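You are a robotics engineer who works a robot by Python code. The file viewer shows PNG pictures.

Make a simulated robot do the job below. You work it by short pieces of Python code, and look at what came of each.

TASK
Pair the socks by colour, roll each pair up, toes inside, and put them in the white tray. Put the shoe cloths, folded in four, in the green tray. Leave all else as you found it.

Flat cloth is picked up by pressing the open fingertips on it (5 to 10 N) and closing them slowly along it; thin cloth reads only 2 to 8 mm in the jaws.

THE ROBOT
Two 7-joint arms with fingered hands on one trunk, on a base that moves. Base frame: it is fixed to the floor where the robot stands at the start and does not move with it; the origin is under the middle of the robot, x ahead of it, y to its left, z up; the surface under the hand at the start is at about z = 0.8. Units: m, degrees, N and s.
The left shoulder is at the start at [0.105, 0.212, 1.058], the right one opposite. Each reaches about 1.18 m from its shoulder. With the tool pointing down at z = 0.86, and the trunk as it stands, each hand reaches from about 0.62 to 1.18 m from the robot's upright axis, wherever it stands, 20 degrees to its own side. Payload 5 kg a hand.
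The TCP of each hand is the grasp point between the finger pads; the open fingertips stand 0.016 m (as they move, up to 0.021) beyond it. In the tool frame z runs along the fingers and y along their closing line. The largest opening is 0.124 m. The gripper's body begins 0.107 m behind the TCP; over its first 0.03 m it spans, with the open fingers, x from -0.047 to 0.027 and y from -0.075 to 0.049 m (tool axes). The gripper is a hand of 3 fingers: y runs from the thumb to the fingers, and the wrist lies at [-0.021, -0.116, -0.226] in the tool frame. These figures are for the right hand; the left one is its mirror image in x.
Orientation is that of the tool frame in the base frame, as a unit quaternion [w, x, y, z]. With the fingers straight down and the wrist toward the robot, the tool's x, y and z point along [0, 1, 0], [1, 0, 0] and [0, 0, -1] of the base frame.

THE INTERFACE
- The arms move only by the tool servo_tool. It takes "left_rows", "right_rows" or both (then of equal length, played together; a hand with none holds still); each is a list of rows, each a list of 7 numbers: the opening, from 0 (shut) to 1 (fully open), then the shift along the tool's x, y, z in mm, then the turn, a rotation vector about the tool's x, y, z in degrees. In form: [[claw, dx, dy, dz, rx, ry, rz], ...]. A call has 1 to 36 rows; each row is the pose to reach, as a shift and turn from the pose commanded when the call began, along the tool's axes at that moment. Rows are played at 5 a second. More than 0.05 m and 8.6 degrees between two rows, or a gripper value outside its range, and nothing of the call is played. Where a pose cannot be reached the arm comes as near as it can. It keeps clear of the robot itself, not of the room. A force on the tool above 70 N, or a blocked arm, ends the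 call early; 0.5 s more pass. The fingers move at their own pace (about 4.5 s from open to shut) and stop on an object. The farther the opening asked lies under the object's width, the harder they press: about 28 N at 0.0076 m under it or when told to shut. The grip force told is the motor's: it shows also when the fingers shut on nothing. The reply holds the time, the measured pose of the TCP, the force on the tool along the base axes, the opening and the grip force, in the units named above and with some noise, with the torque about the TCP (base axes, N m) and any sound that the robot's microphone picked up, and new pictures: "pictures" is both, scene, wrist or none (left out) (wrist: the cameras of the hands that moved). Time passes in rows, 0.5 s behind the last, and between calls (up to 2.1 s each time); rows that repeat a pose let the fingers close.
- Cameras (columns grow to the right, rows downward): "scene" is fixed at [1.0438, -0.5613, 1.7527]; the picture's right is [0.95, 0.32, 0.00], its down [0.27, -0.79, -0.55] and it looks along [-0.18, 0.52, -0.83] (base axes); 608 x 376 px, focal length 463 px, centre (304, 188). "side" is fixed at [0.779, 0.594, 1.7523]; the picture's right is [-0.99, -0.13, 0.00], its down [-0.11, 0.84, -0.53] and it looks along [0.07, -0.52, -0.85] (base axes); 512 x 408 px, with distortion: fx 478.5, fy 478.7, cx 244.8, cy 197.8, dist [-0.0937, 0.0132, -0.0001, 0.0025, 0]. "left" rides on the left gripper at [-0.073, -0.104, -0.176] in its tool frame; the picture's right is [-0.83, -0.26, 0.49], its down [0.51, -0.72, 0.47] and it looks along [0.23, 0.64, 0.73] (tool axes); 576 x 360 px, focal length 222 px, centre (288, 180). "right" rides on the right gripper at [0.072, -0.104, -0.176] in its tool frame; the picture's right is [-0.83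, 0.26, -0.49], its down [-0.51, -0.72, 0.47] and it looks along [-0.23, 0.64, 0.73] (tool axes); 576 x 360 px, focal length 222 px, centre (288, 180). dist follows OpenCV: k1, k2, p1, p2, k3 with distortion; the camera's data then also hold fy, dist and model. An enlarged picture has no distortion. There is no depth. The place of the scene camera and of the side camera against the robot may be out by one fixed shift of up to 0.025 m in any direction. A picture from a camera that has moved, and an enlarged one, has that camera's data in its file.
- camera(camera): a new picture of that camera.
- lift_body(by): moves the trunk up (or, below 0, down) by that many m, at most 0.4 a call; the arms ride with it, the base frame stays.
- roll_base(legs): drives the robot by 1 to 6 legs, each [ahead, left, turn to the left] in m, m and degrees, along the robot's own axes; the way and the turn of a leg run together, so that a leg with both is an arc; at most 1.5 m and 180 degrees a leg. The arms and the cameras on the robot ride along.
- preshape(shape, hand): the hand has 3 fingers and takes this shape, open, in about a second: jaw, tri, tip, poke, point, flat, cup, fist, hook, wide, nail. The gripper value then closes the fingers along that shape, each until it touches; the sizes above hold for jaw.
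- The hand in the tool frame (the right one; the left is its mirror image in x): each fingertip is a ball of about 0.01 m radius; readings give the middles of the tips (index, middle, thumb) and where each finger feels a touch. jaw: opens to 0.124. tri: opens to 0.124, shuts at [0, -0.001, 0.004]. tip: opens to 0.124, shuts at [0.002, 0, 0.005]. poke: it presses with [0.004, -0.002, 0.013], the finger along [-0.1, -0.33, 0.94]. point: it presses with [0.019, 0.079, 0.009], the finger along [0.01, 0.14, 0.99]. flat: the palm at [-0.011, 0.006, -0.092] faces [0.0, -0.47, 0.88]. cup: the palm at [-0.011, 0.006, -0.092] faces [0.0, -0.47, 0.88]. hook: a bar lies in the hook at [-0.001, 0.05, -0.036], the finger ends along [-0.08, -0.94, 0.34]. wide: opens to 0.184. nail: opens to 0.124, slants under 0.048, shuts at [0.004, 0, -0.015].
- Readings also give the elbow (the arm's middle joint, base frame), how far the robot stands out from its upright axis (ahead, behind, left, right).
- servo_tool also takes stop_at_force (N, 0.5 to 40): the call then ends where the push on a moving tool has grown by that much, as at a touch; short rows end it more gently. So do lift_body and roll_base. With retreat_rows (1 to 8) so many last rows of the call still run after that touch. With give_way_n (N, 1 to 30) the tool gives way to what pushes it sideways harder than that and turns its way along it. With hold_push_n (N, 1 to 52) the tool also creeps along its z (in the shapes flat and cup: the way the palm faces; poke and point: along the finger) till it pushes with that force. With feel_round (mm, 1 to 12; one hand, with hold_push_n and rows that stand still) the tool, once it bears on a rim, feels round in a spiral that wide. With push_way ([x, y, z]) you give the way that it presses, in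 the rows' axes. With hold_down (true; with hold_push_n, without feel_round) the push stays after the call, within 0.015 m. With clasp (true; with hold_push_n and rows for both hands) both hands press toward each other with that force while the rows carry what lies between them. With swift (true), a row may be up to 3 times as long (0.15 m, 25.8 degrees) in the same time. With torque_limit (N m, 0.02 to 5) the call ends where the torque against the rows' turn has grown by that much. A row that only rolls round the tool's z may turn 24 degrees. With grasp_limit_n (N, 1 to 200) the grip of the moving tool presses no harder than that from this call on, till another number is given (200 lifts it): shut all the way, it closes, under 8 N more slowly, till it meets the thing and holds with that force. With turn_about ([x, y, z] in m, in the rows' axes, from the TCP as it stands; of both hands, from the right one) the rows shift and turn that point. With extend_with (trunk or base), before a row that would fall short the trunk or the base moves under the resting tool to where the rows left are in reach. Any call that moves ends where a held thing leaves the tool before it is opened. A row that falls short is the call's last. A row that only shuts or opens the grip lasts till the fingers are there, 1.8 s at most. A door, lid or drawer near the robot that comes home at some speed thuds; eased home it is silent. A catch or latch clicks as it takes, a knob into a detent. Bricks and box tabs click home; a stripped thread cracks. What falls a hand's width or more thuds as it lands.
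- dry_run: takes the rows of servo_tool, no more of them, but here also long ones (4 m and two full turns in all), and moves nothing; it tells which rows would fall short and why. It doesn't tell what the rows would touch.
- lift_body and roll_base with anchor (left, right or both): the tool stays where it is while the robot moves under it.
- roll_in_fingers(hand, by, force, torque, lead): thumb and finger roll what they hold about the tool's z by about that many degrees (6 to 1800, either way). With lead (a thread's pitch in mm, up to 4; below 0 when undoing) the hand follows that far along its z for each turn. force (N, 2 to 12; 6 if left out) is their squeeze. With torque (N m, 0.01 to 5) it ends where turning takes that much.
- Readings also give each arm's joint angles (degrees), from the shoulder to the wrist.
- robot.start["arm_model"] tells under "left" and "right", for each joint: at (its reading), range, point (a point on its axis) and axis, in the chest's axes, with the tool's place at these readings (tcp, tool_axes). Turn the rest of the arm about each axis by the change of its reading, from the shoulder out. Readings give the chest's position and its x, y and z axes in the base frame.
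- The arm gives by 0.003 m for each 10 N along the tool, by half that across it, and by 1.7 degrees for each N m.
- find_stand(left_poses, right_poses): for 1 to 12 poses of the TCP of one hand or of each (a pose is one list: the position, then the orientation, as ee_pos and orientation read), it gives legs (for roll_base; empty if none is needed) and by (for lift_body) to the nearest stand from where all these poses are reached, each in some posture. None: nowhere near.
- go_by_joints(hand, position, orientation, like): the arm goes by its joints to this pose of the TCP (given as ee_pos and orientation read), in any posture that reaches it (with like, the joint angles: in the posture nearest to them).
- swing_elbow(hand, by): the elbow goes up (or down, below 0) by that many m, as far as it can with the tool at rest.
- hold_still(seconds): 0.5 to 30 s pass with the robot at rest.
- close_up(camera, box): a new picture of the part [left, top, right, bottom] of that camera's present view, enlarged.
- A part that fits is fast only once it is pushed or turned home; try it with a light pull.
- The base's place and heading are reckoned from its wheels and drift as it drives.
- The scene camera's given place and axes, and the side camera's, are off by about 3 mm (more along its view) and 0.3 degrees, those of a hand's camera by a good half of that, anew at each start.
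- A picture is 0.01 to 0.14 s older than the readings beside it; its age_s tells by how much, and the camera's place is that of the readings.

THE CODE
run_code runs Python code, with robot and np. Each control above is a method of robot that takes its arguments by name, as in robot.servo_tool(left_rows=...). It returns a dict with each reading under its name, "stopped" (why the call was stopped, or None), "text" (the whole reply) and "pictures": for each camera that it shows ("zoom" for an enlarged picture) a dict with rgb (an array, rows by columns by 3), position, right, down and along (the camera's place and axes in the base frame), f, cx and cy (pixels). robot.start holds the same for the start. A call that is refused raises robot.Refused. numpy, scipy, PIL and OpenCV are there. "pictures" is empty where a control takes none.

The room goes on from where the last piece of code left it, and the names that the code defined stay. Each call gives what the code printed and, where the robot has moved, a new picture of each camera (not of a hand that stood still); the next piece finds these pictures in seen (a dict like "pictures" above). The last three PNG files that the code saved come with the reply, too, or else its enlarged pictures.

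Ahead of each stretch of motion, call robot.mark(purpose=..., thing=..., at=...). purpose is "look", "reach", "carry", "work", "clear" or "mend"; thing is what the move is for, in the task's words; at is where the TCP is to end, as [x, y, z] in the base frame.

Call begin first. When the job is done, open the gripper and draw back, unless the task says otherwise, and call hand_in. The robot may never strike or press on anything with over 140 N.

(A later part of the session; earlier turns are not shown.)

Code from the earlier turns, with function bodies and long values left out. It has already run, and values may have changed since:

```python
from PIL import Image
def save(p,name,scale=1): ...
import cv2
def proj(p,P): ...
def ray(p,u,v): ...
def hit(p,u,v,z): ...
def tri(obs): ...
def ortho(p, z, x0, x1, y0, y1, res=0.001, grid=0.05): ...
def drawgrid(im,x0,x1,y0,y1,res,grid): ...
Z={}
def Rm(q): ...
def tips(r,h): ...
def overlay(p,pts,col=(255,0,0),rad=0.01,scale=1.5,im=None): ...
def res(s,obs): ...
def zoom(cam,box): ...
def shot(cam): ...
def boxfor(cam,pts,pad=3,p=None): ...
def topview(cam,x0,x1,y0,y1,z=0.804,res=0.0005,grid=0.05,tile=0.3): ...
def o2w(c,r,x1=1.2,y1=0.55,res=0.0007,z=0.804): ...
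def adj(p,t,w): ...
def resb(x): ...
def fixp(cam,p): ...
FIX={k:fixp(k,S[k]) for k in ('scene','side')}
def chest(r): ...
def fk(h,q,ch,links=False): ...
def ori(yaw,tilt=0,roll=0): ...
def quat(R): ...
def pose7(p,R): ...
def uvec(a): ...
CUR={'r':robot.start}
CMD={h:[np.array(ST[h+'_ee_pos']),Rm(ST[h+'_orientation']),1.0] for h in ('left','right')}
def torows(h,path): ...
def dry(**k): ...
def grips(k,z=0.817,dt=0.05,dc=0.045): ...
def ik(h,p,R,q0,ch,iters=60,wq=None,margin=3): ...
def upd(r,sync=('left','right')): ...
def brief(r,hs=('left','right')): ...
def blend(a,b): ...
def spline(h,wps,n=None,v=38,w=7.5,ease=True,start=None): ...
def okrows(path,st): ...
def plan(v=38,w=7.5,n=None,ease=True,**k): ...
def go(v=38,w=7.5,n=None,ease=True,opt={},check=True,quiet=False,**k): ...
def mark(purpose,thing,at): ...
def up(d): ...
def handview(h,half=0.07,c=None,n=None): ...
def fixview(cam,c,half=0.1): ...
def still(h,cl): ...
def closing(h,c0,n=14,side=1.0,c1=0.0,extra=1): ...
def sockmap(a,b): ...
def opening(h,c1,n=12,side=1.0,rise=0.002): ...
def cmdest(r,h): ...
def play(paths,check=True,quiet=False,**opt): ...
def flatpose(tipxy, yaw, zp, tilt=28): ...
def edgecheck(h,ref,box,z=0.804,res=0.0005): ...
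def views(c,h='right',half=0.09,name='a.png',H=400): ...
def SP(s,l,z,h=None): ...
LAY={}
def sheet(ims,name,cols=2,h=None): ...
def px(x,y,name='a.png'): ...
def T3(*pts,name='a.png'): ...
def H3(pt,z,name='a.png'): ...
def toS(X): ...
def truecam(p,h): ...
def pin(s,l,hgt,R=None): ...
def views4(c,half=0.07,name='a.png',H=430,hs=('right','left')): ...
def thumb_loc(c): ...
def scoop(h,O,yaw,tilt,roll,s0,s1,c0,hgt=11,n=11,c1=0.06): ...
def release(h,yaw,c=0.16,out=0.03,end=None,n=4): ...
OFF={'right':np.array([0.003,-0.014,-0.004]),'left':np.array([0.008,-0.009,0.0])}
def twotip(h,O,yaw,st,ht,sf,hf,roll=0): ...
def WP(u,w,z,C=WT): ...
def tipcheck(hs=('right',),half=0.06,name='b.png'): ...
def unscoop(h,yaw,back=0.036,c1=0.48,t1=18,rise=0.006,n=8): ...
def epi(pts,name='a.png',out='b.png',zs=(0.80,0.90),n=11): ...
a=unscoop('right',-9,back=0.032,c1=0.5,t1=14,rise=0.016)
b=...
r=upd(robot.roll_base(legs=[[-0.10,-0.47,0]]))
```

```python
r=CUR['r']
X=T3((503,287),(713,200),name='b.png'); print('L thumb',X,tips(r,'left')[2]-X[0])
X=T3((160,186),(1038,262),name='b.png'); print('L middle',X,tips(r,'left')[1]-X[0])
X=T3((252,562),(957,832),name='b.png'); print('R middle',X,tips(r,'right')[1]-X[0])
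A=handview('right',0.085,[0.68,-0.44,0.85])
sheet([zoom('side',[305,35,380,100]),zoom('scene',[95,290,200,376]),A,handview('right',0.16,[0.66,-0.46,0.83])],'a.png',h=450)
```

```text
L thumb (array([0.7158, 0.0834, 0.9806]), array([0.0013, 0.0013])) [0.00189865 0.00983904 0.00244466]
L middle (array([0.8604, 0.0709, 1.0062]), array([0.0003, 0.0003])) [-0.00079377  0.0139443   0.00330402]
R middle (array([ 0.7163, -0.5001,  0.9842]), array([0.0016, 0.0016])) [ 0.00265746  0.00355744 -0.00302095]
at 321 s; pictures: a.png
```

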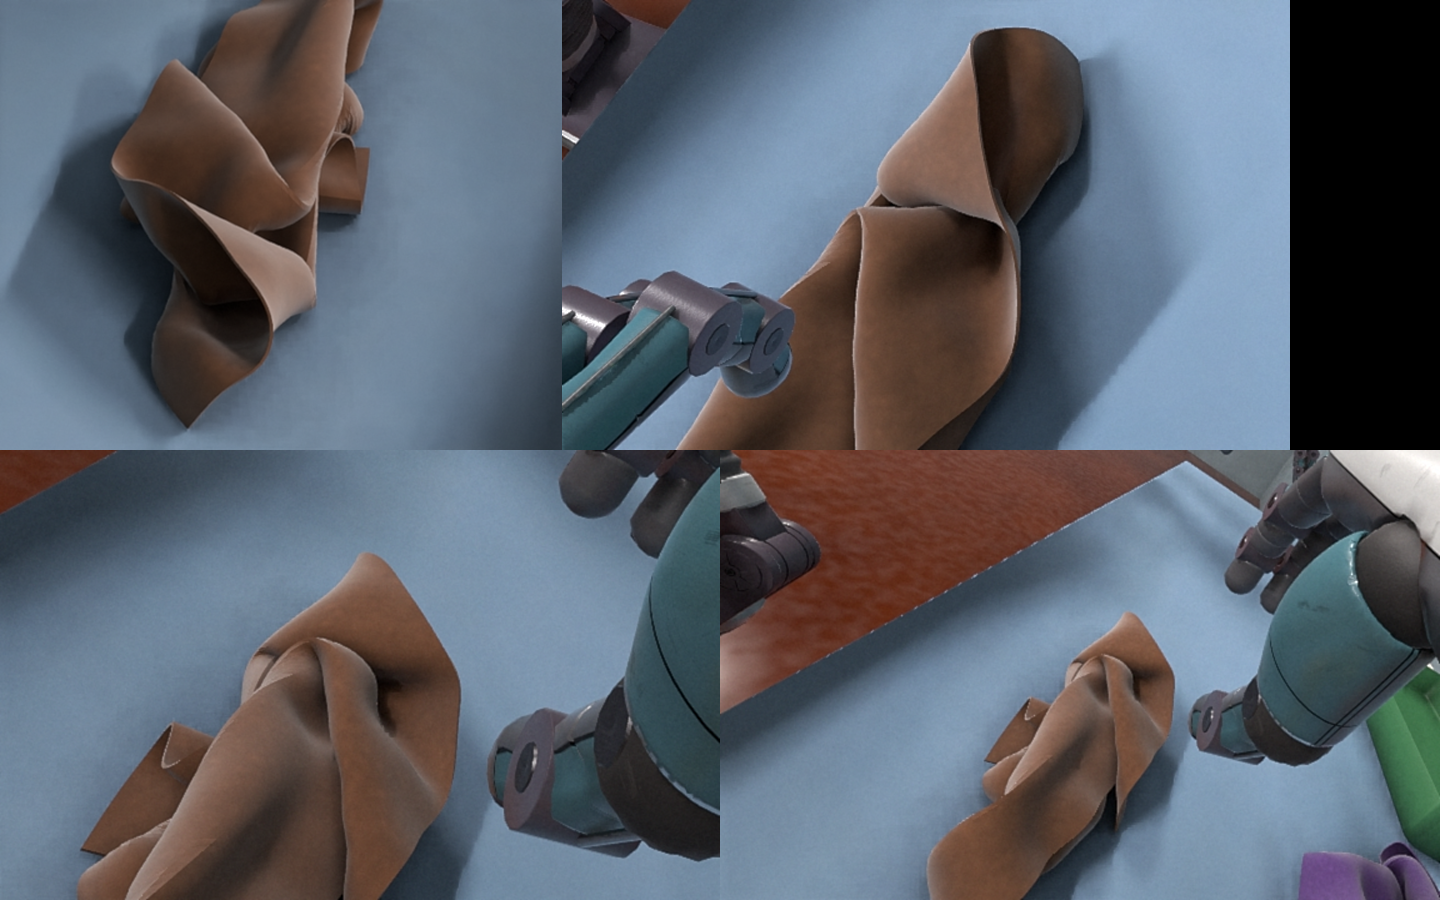

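```python
OFF['left']=np.array([0.0,0.012,0.003]); OFF['right']=np.array([0.003,0.003,-0.003])
def hv(h,half,c): return truecam(handview(h,half,np.array(c)+OFF[h]),h)
sheet([zoom('side',[305,35,380,100]),zoom('scene',[95,290,200,376]),hv('right',0.075,[0.68,-0.48,0.85])],'a.png',h=450)
epi([(175,60),(112,162),(235,125),(302,205),(142,110)],zs=(0.82,0.90),n=9)
```

```text
at 321 s; pictures: a.png, b.png
```

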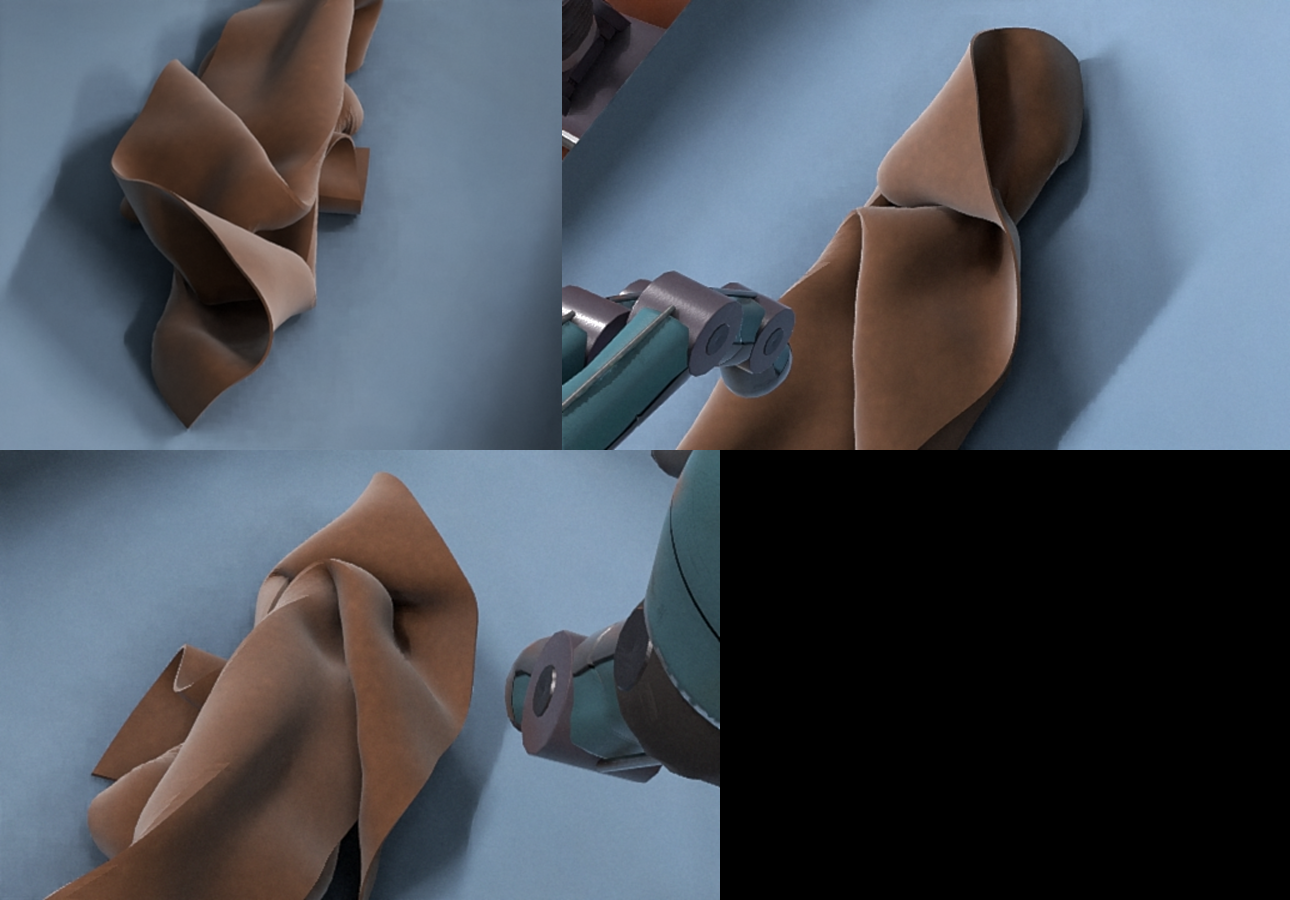

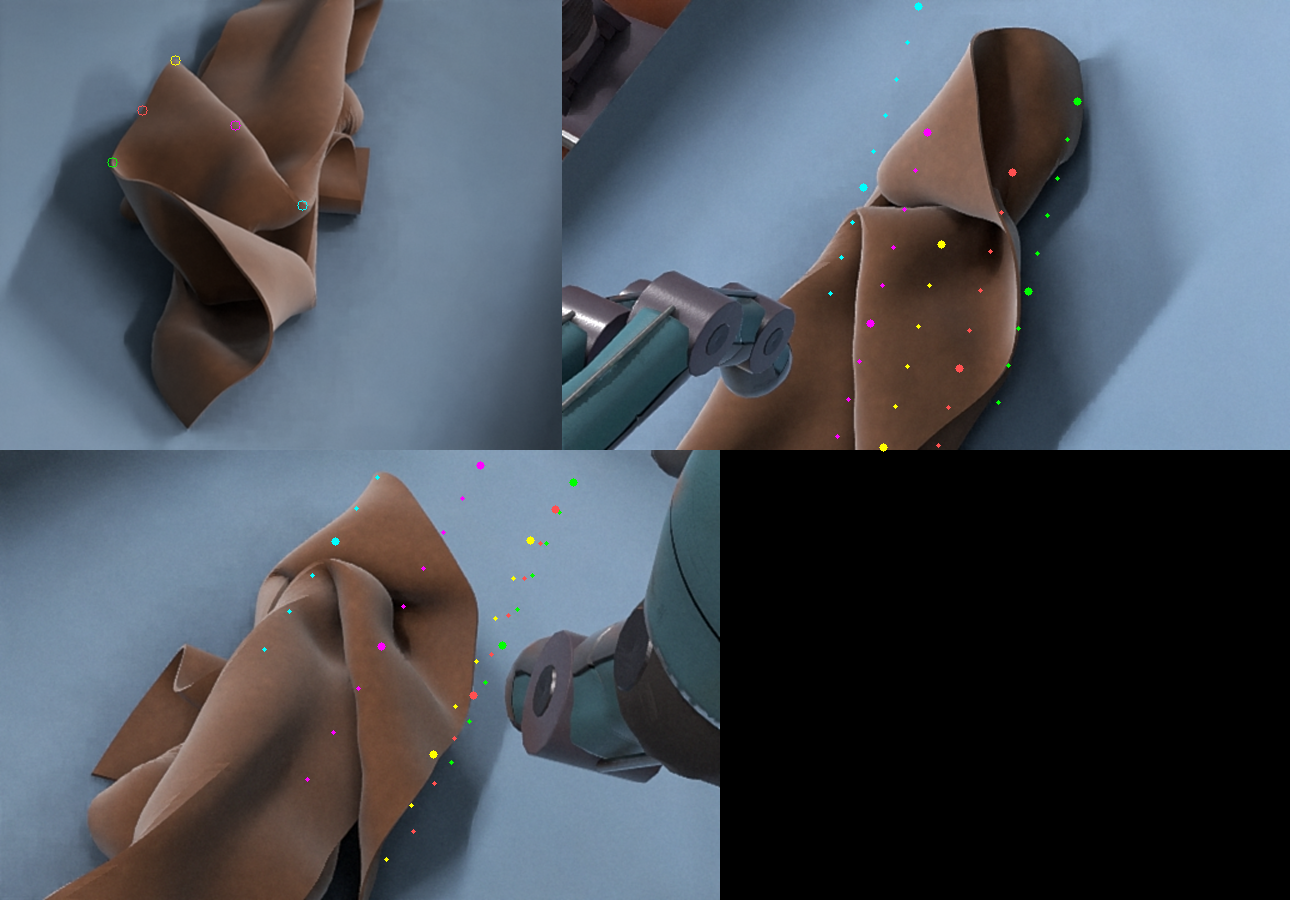

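```python
sheet([zoom('side',[305,20,380,85]),truecam(zoom('right',[110,230,290,360]),'right')],'a.png',h=600)
print(LAY['a.png'][1][1:])
for z in (0.80,0.81,0.82,0.83): print(z,hit(LAY['a.png'][1][0],0,0,z) if False else '', end='')
p=truecam(shot('right'),'right')
for z in (0.80,0.81,0.82,0.83,0.84): print(z,hit(p,224,333,z).round(3))
```

```text
(749, 0, 1.6666666666666667, 960, 600)
0.8 0.81 0.82 0.83 0.8 [ 0.716 -0.53   0.8  ]
0.81 [ 0.713 -0.537  0.81 ]
0.82 [ 0.709 -0.544  0.82 ]
0.83 [ 0.705 -0.551  0.83 ]
0.84 [ 0.702 -0.558  0.84 ]
at 321 s; pictures: a.png
```

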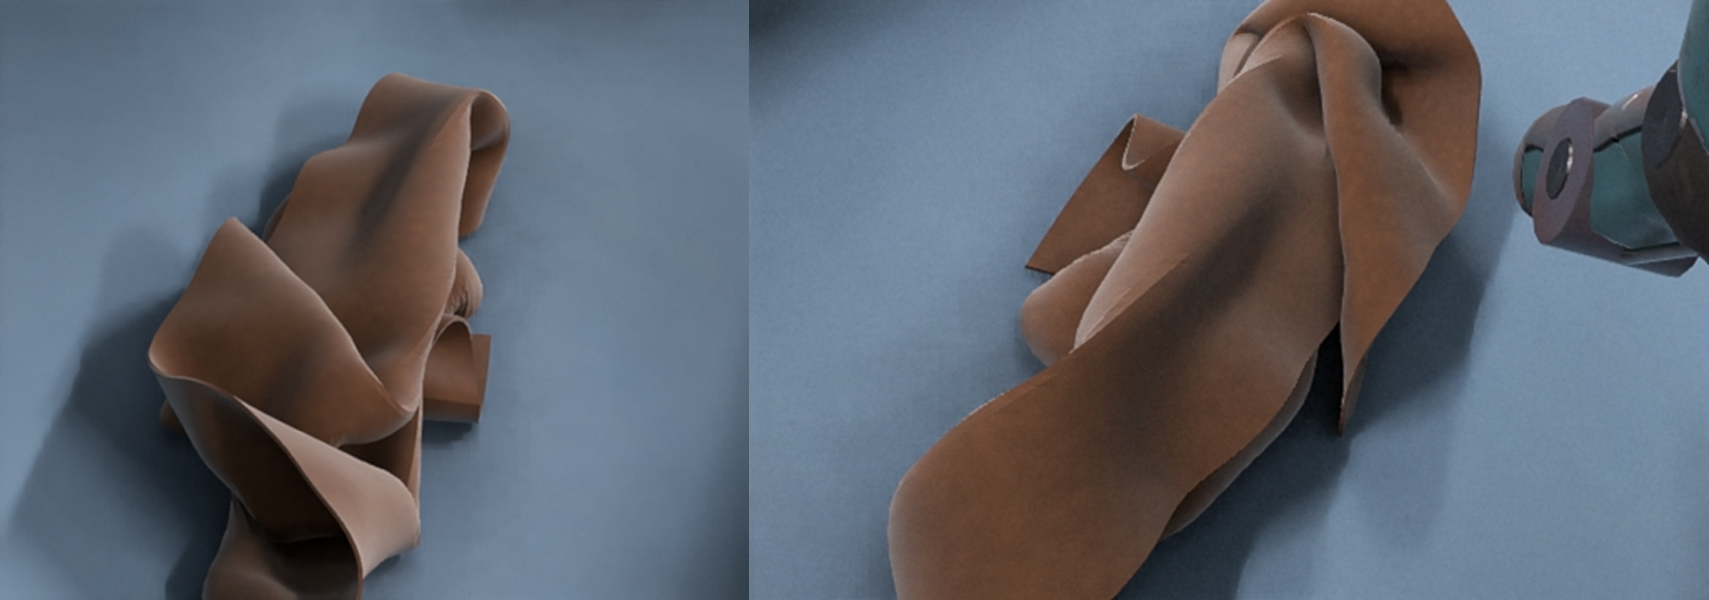

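```python
def curve3(A,B,name='a.png',zs=(0.79,0.92)):
    """points A (one panel) matched to polyline B (another panel) along their rays"""
    lay=LAY[name]; pB=[l for l in lay if l[1]<=B[0][0]<l[1]+l[4] and l[2]<=B[0][1]<l[2]+l[5]][0]
    B=np.array(B,float); D=np.vstack([np.linspace(a,b,30) for a,b in zip(B[:-1],B[1:])]); out=[]
    for a in A:
        best=[]
        for z in np.arange(zs[0],zs[1],0.0005):
            X=hit(*px(*a,name=name),z); u,v,_=proj(pB[0],X); d=np.hypot(D[:,0]-pB[1]-u*pB[3],D[:,1]-pB[2]-v*pB[3]).min(); best.append((d,X))
        d=np.array([b[0] for b in best]); idx=[i for i in range(1,len(d)-1) if d[i]<=d[i-1] and d[i]<d[i+1] and d[i]<8] or [int(d.argmin())]
        print(a,[(best[i][1].round(3).tolist(),round(float(d[i]),1)) for i in idx[:3]]); out.append(best[idx[0]][1])
    return np.array(out)
sheet([zoom('side',[305,35,380,100]),zoom('scene',[95,290,200,376])],'a.png',h=600)
E1=curve3([(262,558),(280,537),(300,520),(330,498),(352,478),(362,440)],[(1440,80),(1425,58),(1400,42),(1365,37),(1330,37),(1305,42),(1297,55),(1299,100),(1302,150),(1318,245)])
E2=curve3([(235,552),(215,525),(203,480),(210,430),(232,380)],[(1440,80),(1445,110),(1445,150),(1438,180),(1425,205),(1395,245),(1360,295)])
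```

```text
(262, 558) [([0.689, -0.337, 0.811], 0.4)]
(280, 537) [([0.685, -0.337, 0.82], 0.4)]
(300, 520) [([0.68, -0.339, 0.826], 0.3)]
(330, 498) [([0.668, -0.38, 0.796], 0.8), ([0.668, -0.379, 0.797], 1.2), ([0.673, -0.343, 0.832], 0.5)]
(352, 478) [([0.664, -0.367, 0.818], 0.6), ([0.667, -0.347, 0.837], 1.0)]
(362, 440) [([0.665, -0.357, 0.843], 0.5), ([0.666, -0.354, 0.845], 0.2)]
(235, 552) [([0.696, -0.344, 0.806], 0.5)]
(215, 525) [([0.701, -0.368, 0.792], 0.2), ([0.703, -0.355, 0.804], 0.2)]
(203, 480) [([0.707, -0.37, 0.807], 0.3), ([0.708, -0.36, 0.818], 0.3)]
(210, 430) [([0.707, -0.387, 0.812], 0.2), ([0.71, -0.351, 0.846], 0.3)]
(232, 380) [([0.701, -0.406, 0.814], 10.1)]
at 321 s; pictures: a.png
```

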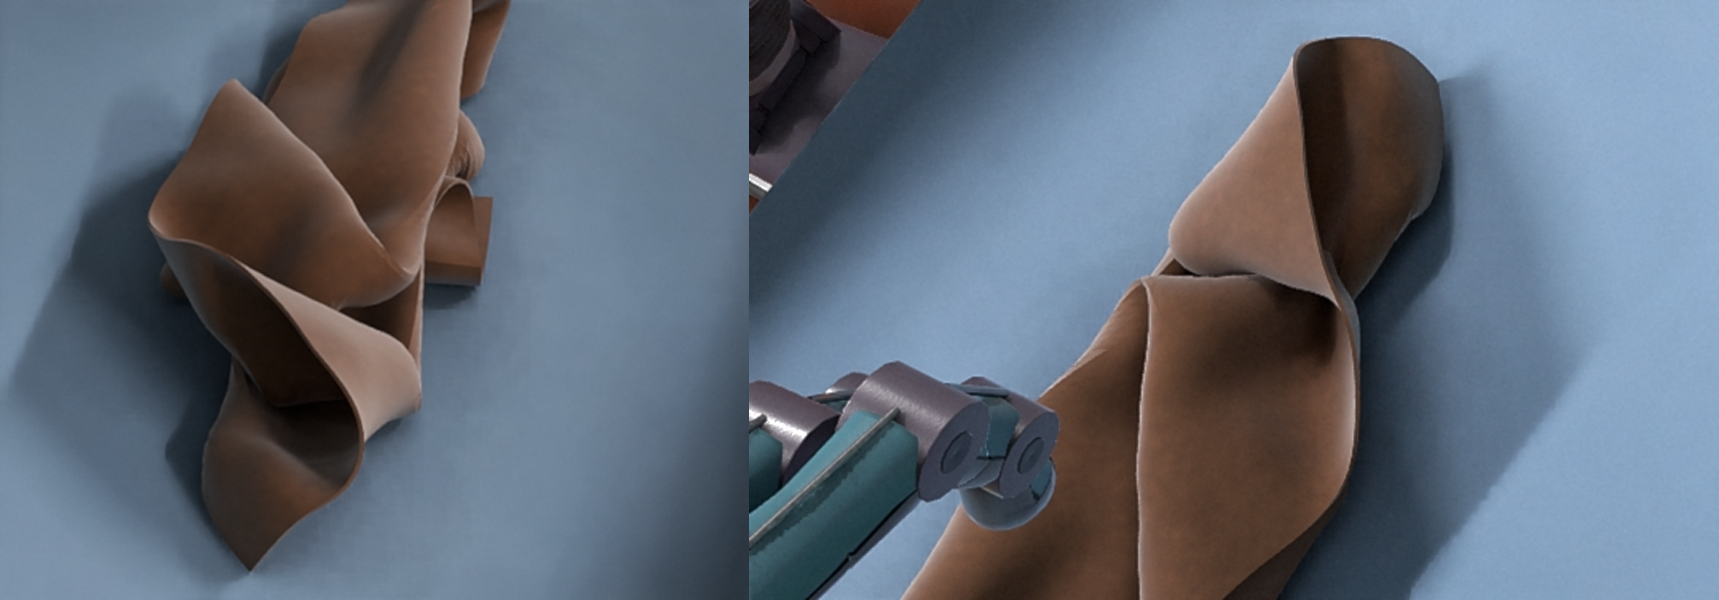

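```python
def chk(h,path,every=3,q0=None):
    r=CUR['r']; ch=chest(r); q=np.array(r[h+'_joint angles']) if q0 is None else q0
    for i,(p,R,c) in enumerate(path):
        q,ep,ea,L=ik(h,p,R,q,ch)
        if i%every==0 or i==len(path)-1: print(i,p.round(3),q.round(),'err',round(ep*1000,1),round(ea,1),'elb',L[3].round(2),'wr',L[5].round(3))
    return q
Rg=ori(8,3,-68); Pg=np.array([0.679,-0.357,0.827])+OFF['left']
pre=(Pg-Rg[:,2]*0.06+up(0.005),Rg,0.42)
pl=spline('left',[(np.array([0.74,-0.12,0.95]),ori(0,8,-35),0.7),pre],v=34)
chk('left',pl+[(Pg,Rg,0.42)])
print(dry(left=pl+[(Pg,Rg,0.42)]))
```

```text
0 [0.786 0.075 0.999] [ 75.  59. -35. 127.  48. -77.  43.] err 0.1 0.0 elb [0.37 0.44 1.03] wr [0.633 0.128 1.195]
3 [ 0.769 -0.009  0.983] [ 72.  53. -35. 130.  46. -75.  55.] err 0.0 0.0 elb [0.39 0.41 0.98] wr [0.624 0.086 1.169]
6 [ 0.745 -0.102  0.956] [ 65.  45. -35. 132.  41. -70.  67.] err 0.0 0.0 elb [0.39 0.37 0.92] wr [0.606 0.037 1.117]
9 [ 0.716 -0.189  0.92 ] [ 54.  36. -36. 133.  30. -61.  77.] err 0.0 0.0 elb [0.35 0.31 0.84] wr [ 0.575 -0.015  1.041]
12 [ 0.681 -0.269  0.872] [ 41.  26. -37. 130.  17. -47.  83.] err 0.0 0.0 elb [0.27 0.23 0.76] wr [ 0.534 -0.074  0.945]
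15 [ 0.679 -0.345  0.83 ] [ 37.  17. -41. 122.   9. -41.  83.] err 0.0 0.0 elb [0.25 0.16 0.73] wr [ 0.531 -0.147  0.888]
every row is in reach
left fingertips at the last pose, as now bent (base frame): [[0.748, -0.342, 0.839], [0.75, -0.334, 0.818], [0.607, -0.356, 0.825]]
at 321 s; pictures: scene, side
```

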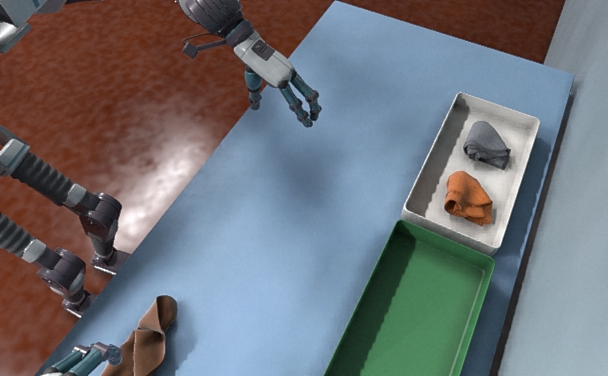

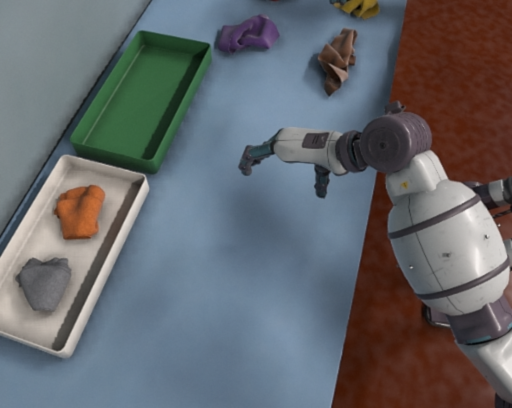

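```python
pre=(Pg-Rg[:,2]*0.045+up(0.004),Rg,0.42)
mark('reach','brown shoe cloth',Pg)
r=go(v=32,left=[(np.array([0.74,-0.12,0.96]),ori(0,8,-35),0.7),pre])
def v4(c,half,name='a.png',H=430,hs=('right','left')):
    V=[]
    for cam in ('scene','side')+tuple(hs):
        try: V.append(fixview(cam,c,half) if cam in FIX else hv(cam,half*0.85,c))
        except Exception as e: print('no view',cam)
    sheet(V,name,h=H); return V
def drawpose(h,pose,name='a.png',out='a.png',extra=()):
    lay=LAY[name]; W=max(l[1]+l[4] for l in lay); H=max(l[2]+l[5] for l in lay); im=np.zeros((H,W,3),np.uint8)
    for p,x0,y0,s,w,hh in lay:
        t=cv2.resize(p['rgb'],(w,hh),interpolation=cv2.INTER_CUBIC)
        for hand,(P,R,c) in [(h,pose)]+list(extra):
            sx=1 if hand=='right' else -1; g=0.0105+0.062*c
            for loc,col in (((0.008*sx,g,0.005),(0,255,0)),((-0.016*sx,g,0.005),(0,255,255)),((0,-g,0.004),(255,255,0)),((0,0,0.004),(255,0,0))):
                u,v,d=proj(p,P-OFF[hand]+R@np.array(loc))
                if d>0: cv2.circle(t,(int(u*s),int(v*s)),3 if col==(255,0,0) else int(0.01*p['f']/d*s),col,-1 if col==(255,0,0) else 1)
        im[y0:y0+hh,x0:x0+w]=t
    save(im,out)
v4([0.68,-0.35,0.825],0.07); drawpose('left',(Pg,Rg,0.42))
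```

```text
t 324.3 stopped: None
  left [0.6718, -0.3032, 0.8504] w 0.0515 gf 0.0 F [0.2, -1.4, -1.0] q [36.8, 21.4, -38.1, 126.8, 12.8, -42.2, 83.6] elb [0.244, 0.197, 0.743]
   left joints allow a turn about the tool's z of: [320.0, -120.0]
at 324 s; pictures: scene, left, side, a.png
```

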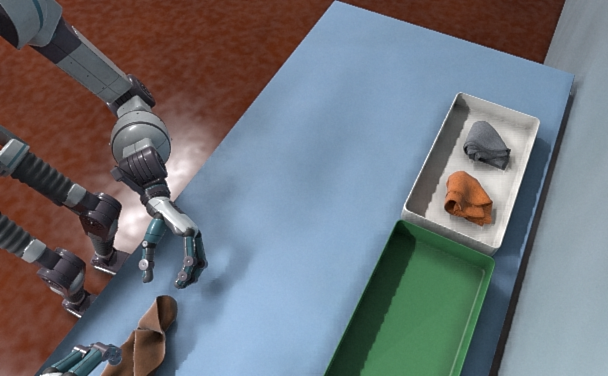

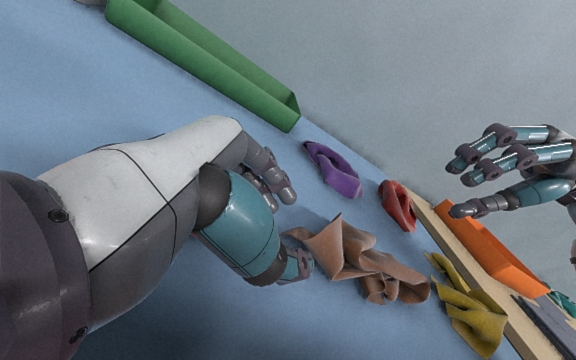

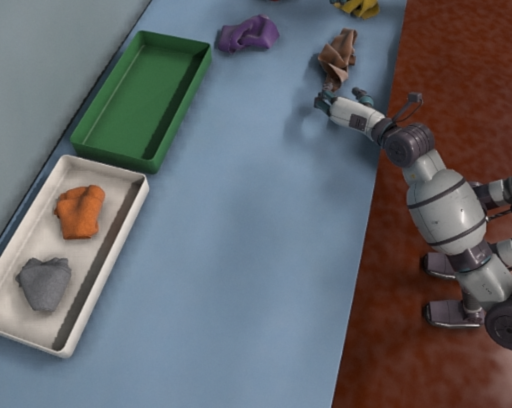

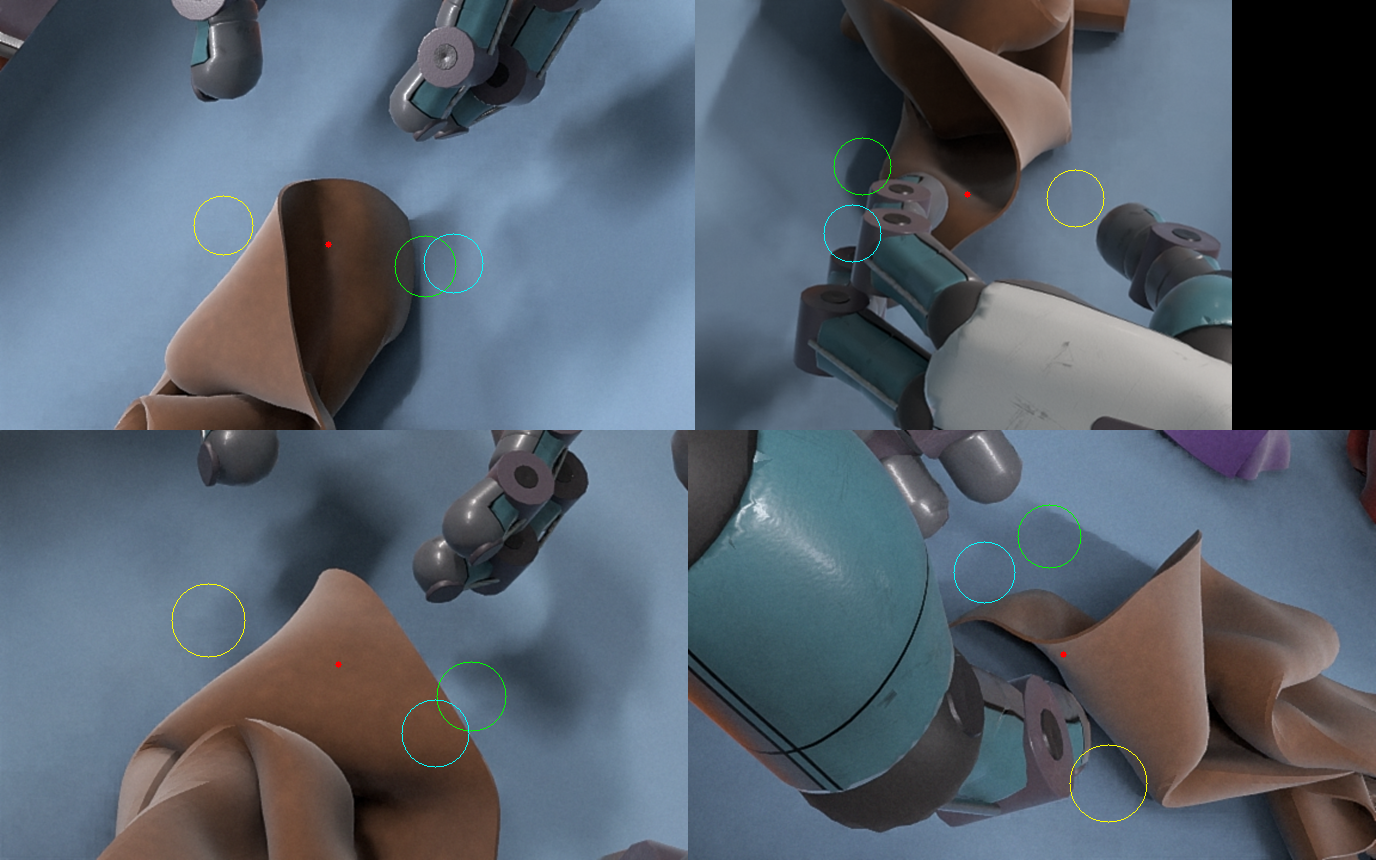

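```python
Z['L1_red']=truecam(zoom('left',[350,165,450,240]),'left'); Z['L1_yel']=truecam(zoom('left',[390,245,550,358]),'left'); Z['L1_pur']=truecam(zoom('left',[285,130,395,205]),'left')
Pg2=Pg+Rg[:,2]*0.002
p=spline('left',[(Pg2,Rg,0.36)],n=4)
p+=[(Pg2,Rg,c) for c in np.linspace(0.31,0,8)]+[(Pg2,Rg,0)]
r=play({'left':p})
v4([0.68,-0.355,0.825],0.07)
sheet([Z['L1_pur'],Z['L1_red'],Z['L1_yel']],'b.png',h=430)
```

```text
t 328.6 stopped: None
  left [0.6792, -0.3472, 0.8296] w 0.0102 gf 28.0 F [-0.2, -1.7, -0.9] q [37.5, 16.6, -41.0, 122.0, 8.5, -41.1, 83.7] elb [0.25, 0.1559, 0.7321]
   left_mean force: [-0.14, -1.65, -0.95] | right_mean force: [-0.01, -0.32, 0.63] | left joints allow a turn about the tool's z of: [320.0, -120.0]
at 329 s; pictures: scene, left, side, a.png, b.png
```

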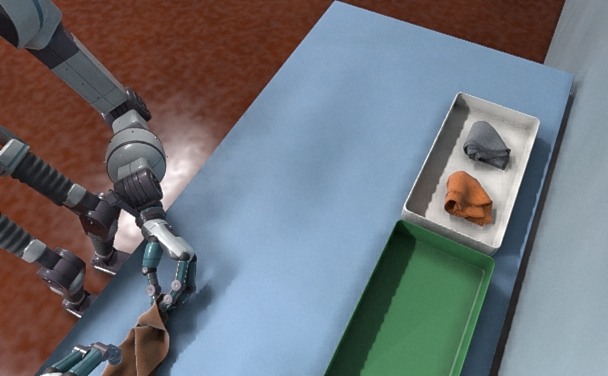

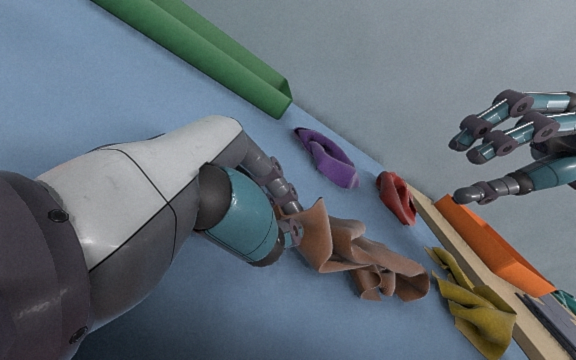

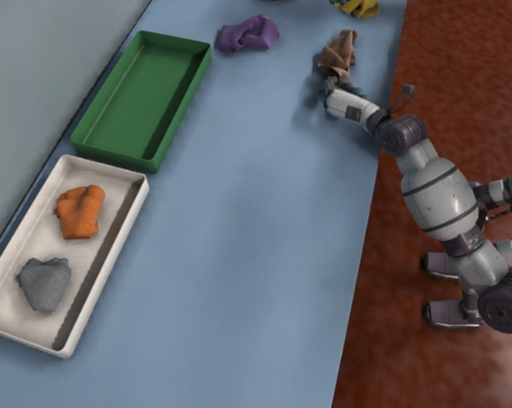

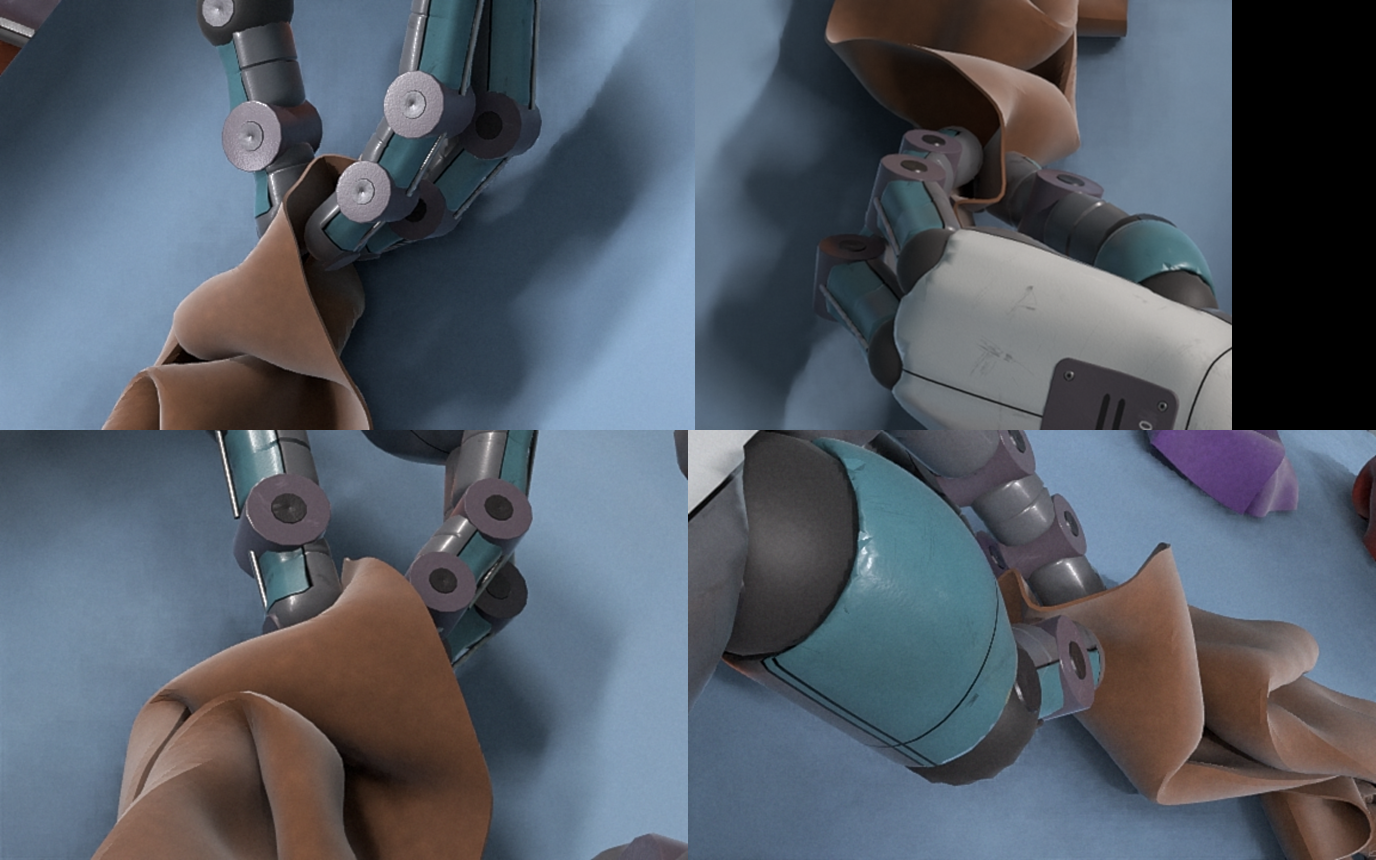

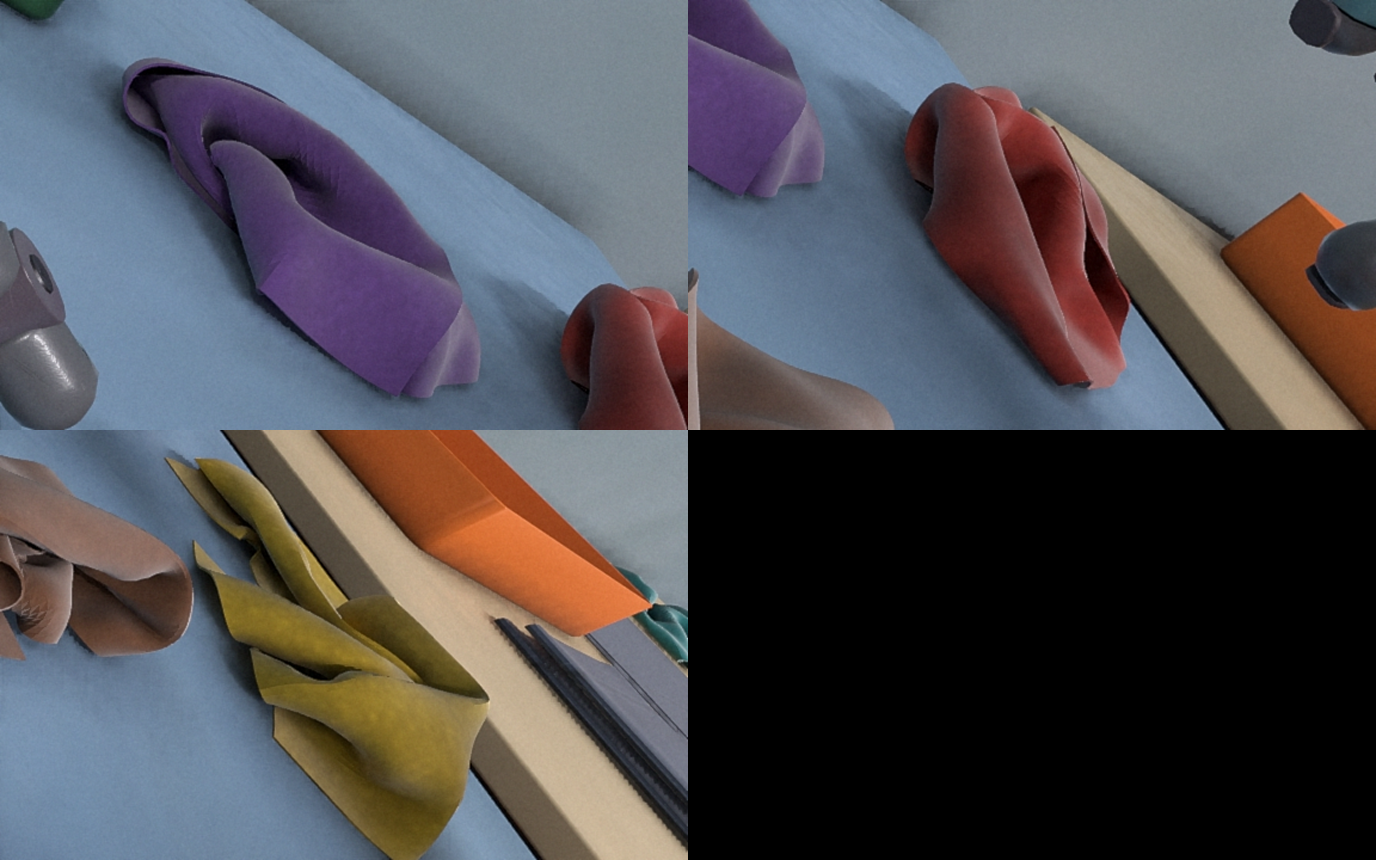

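```python
p0=CMD['left'][0]
wl=[(p0+np.array([0.01,0.02,0.09]),ori(8,8,-55),0),(np.array([0.77,-0.20,1.10]),ori(5,18,-28),0),(np.array([0.87,-0.06,1.21]),ori(0,28,-8),0)]
wr=[(np.array([0.76,-0.53,1.0]),ori(55,25,25),0.45),(np.array([0.87,-0.40,1.0]),ori(0,5,70),0.45)]
P=plan(v=32,left=wl,right=wr); print(len(P['left']))
chk('left',P['left']); chk('right',P['right']); print(dry(**P))
```

```text
19
0 [ 0.679 -0.346  0.836] [ 38.  17. -41. 123.   8. -43.  83.] err 0.1 0.0 elb [0.26 0.16 0.73] wr [ 0.531 -0.149  0.897]
3 [ 0.689 -0.328  0.916] [ 48.  16. -42. 131.   8. -64.  80.] err 0.0 0.0 elb [0.33 0.15 0.75] wr [ 0.533 -0.15   1.009]
6 [ 0.713 -0.287  0.997] [ 61.  16. -40. 134.  13. -82.  76.] err 0.0 0.0 elb [0.43 0.16 0.8 ] wr [ 0.548 -0.133  1.116]
9 [ 0.751 -0.228  1.07 ] [ 74.  19. -36. 133.  21. -94.  69.] err 0.0 0.0 elb [0.5  0.18 0.87] wr [ 0.577 -0.104  1.207]
12 [ 0.792 -0.168  1.131] [ 83.  23. -33. 129.  26. -98.  62.] err 0.0 0.0 elb [0.54 0.21 0.94] wr [ 0.606 -0.072  1.276]
15 [ 0.839 -0.102  1.184] [ 90.  28. -32. 124.  29. -97.  52.] err 0.0 0.0 elb [0.56 0.25 1.  ] wr [ 0.641 -0.033  1.327]
18 [ 0.87 -0.06  1.21] [ 93.  31. -32. 120.  29. -95.  46.] err 0.0 0.0 elb [0.56 0.27 1.02] wr [ 0.664 -0.007  1.35 ]
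0 [ 0.704 -0.531  0.967] [ 52.  56.  -4.  96. 126. -89. -65.] err 0.0 0.0 elb [ 0.3  -0.78  0.95] wr [ 0.717 -0.749  1.096]
3 [ 0.732 -0.531  0.989] [ 57.  57.  -8.  94. 124. -84. -51.] err 0.0 0.0 elb [ 0.31 -0.78  0.97] wr [ 0.732 -0.751  1.116]
6 [ 0.763 -0.53   1.   ] [ 61.  58. -12.  92. 122. -79. -35.] err 0.0 0.0 elb [ 0.33 -0.78  0.98] wr [ 0.748 -0.751  1.125]
9 [ 0.794 -0.515  1.   ] [ 60.  57. -13.  91. 122. -71. -23.] err 0.0 0.0 elb [ 0.33 -0.78  0.97] wr [ 0.755 -0.747  1.097]
12 [ 0.824 -0.481  1.   ] [ 59.  55. -15.  93. 120. -60.  -7.] err 0.0 0.0 elb [ 0.33 -0.77  0.96] wr [ 0.756 -0.715  1.073]
15 [ 0.853 -0.433  1.   ] [ 59.  55. -20.  97. 115. -46.  12.] err 0.0 0.0 elb [ 0.33 -0.77  0.96] wr [ 0.753 -0.66   1.054]
18 [ 0.87 -0.4   1.  ] [ 61.  55. -26. 100. 108. -37.  28.] err 0.1 0.1 elb [ 0.34 -0.76  0.96] wr [ 0.75  -0.619  1.047]
every row is in reach
left fingertips at the last pose, as now bent (base frame): [[0.882, -0.072, 1.213], [0.884, -0.046, 1.211], [0.865, -0.063, 1.206]]
right fingertips at the last pose, as now bent (base frame): [[0.907, -0.392, 1.01], [0.909, -0.401, 0.987], [0.831, -0.396, 0.995]]
at 329 s; pictures: scene, side
```

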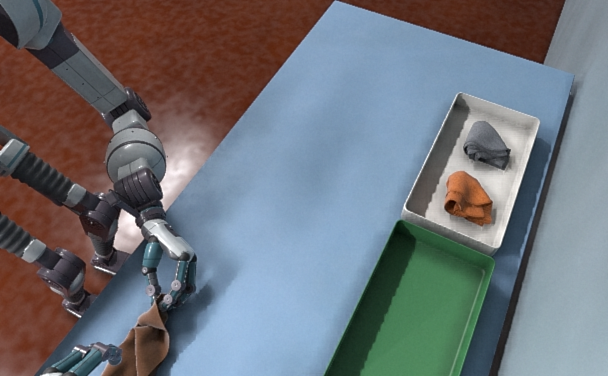

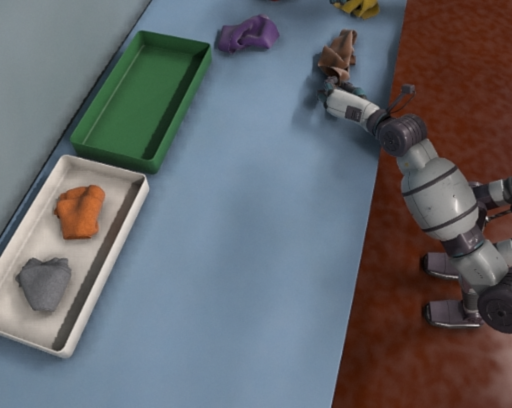

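```python
mark('carry','brown shoe cloth',wl[-1][0])
r=play(P)
v4([0.87,-0.08,1.0],0.2)
```

```text
t 333.0 stopped: None
  left [0.8701, -0.0614, 1.2103] w 0.0034 gf 28.1 F [0.5, -0.7, -0.2] q [92.7, 29.9, -31.1, 119.8, 28.8, -95.4, 45.7] elb [0.5572, 0.2648, 1.0189]
  right [0.8699, -0.3995, 1.0001] w 0.0567 gf 0.1 F [0.2, 0.1, 1.2] q [60.5, 54.4, -24.6, 100.3, 107.5, -37.8, 27.5] elb [0.3402, -0.7622, 0.9538]
   left joints allow a turn about the tool's z of: [230.0, -30.0] | right joints allow a turn about the tool's z of: [170.0, -170.0]
at 334 s; pictures: scene, right, left, side, a.png
```

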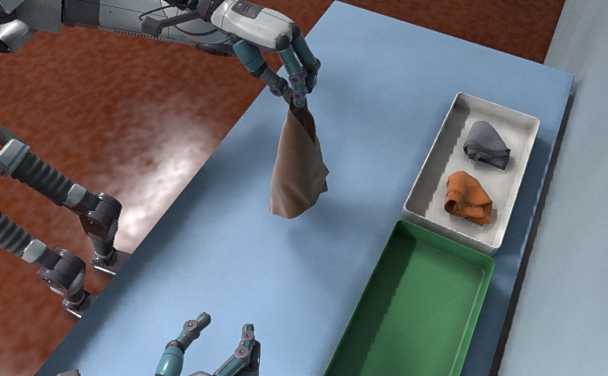

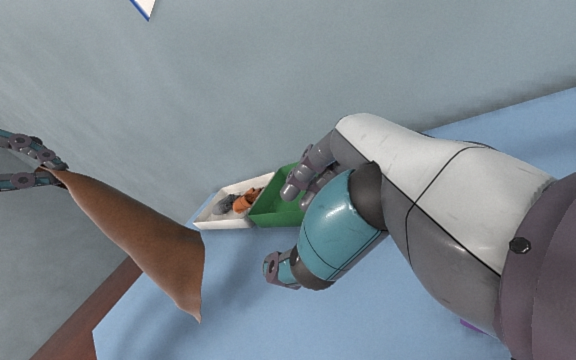

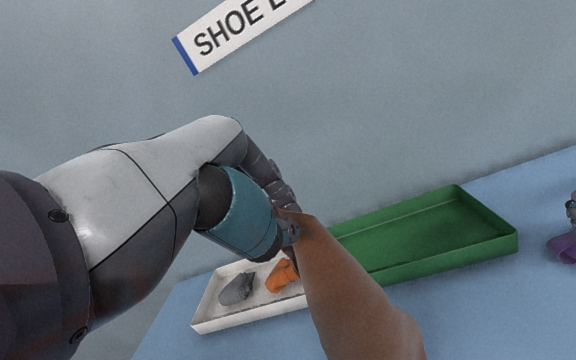

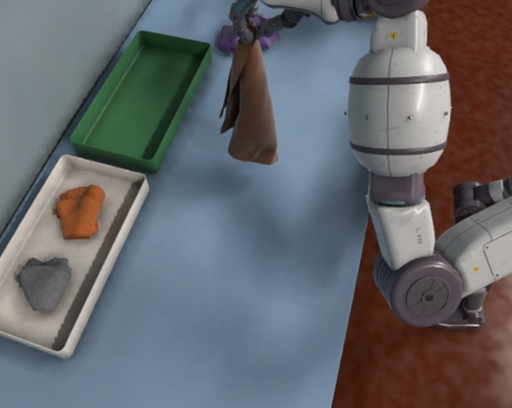

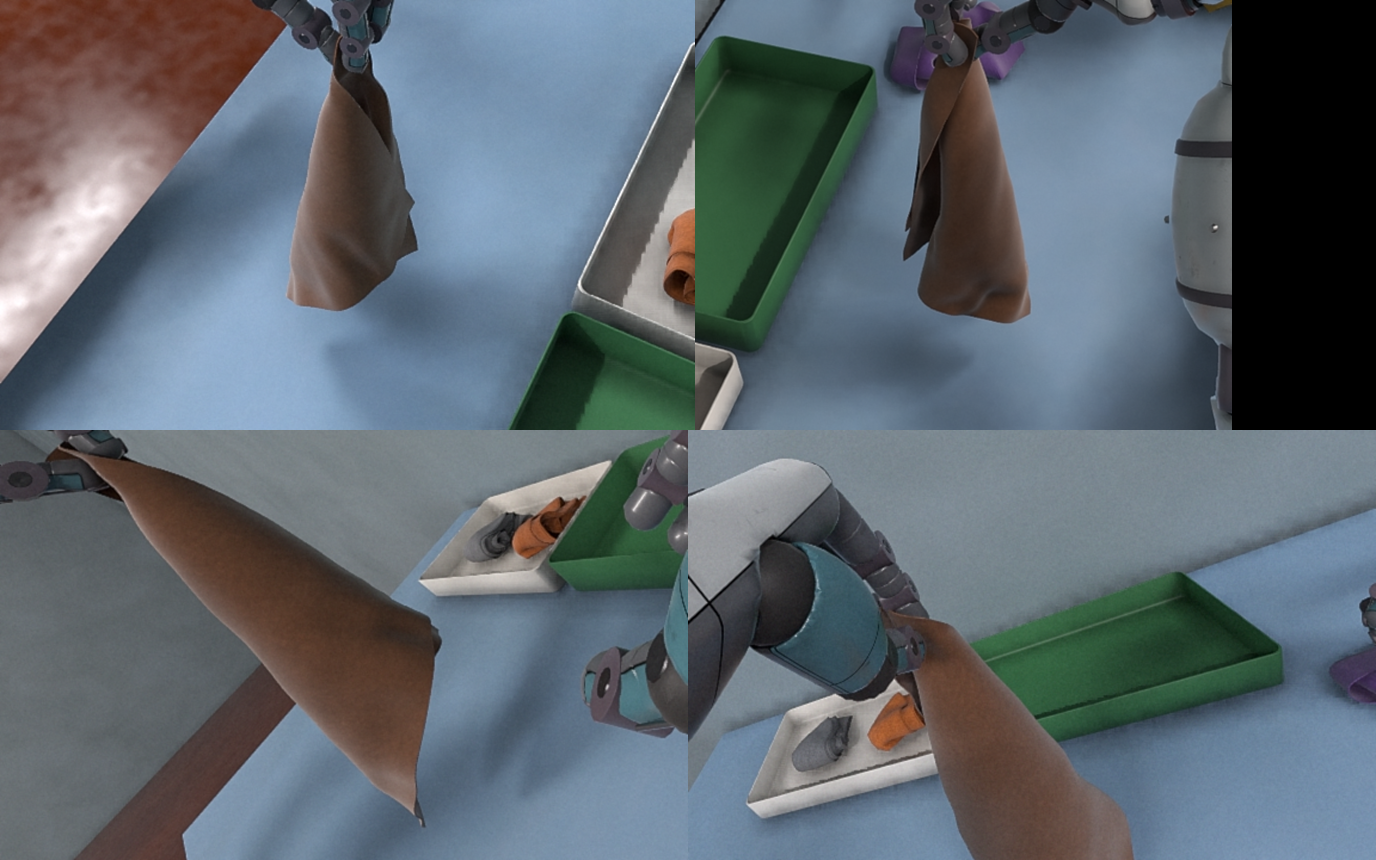

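```python
sheet([zoom('scene',[255,85,345,225]),zoom('side',[205,30,290,172])],'a.png',h=800)
print([l[1:] for l in LAY['a.png']])
```

```text
[(0, 0, 2.127659574468085, 1294, 800), (1294, 0, 1.951219512195122, 999, 800)]
at 336 s; pictures: none, as the robot has not moved
```

```python
def cropv(p,x0,y0,x1,y1):
    q=dict(p); q['rgb']=p['rgb'][y0:y1,x0:x1]; q['cx']=p['cx']-x0; q['cy']=p['cy']-y0; return q
def zc(cam,box):
    p=zoom(cam,box); H,W=p['rgb'].shape[:2]; a=(box[2]-box[0])/(box[3]-box[1])
    if a<W/H: w=int(H*a); p=cropv(p,(W-w)//2,0,(W+w)//2,H)
    return p if cam in FIX else truecam(p,cam)
sheet([zc('scene',[255,85,345,225]),zc('side',[205,30,290,172]),zc('scene',[290,150,340,210]),zc('side',[210,85,255,145])],'a.png',h=560,cols=4)
print([l[1:] for l in LAY['a.png']])
```

```text
[(0, 0, 1.4893617021276595, 359, 560), (359, 0, 1.3658536585365855, 335, 560), (694, 0, 1.4893617021276595, 466, 560), (1160, 0, 1.3658536585365855, 419, 560)]
at 338 s; pictures: a.png
```

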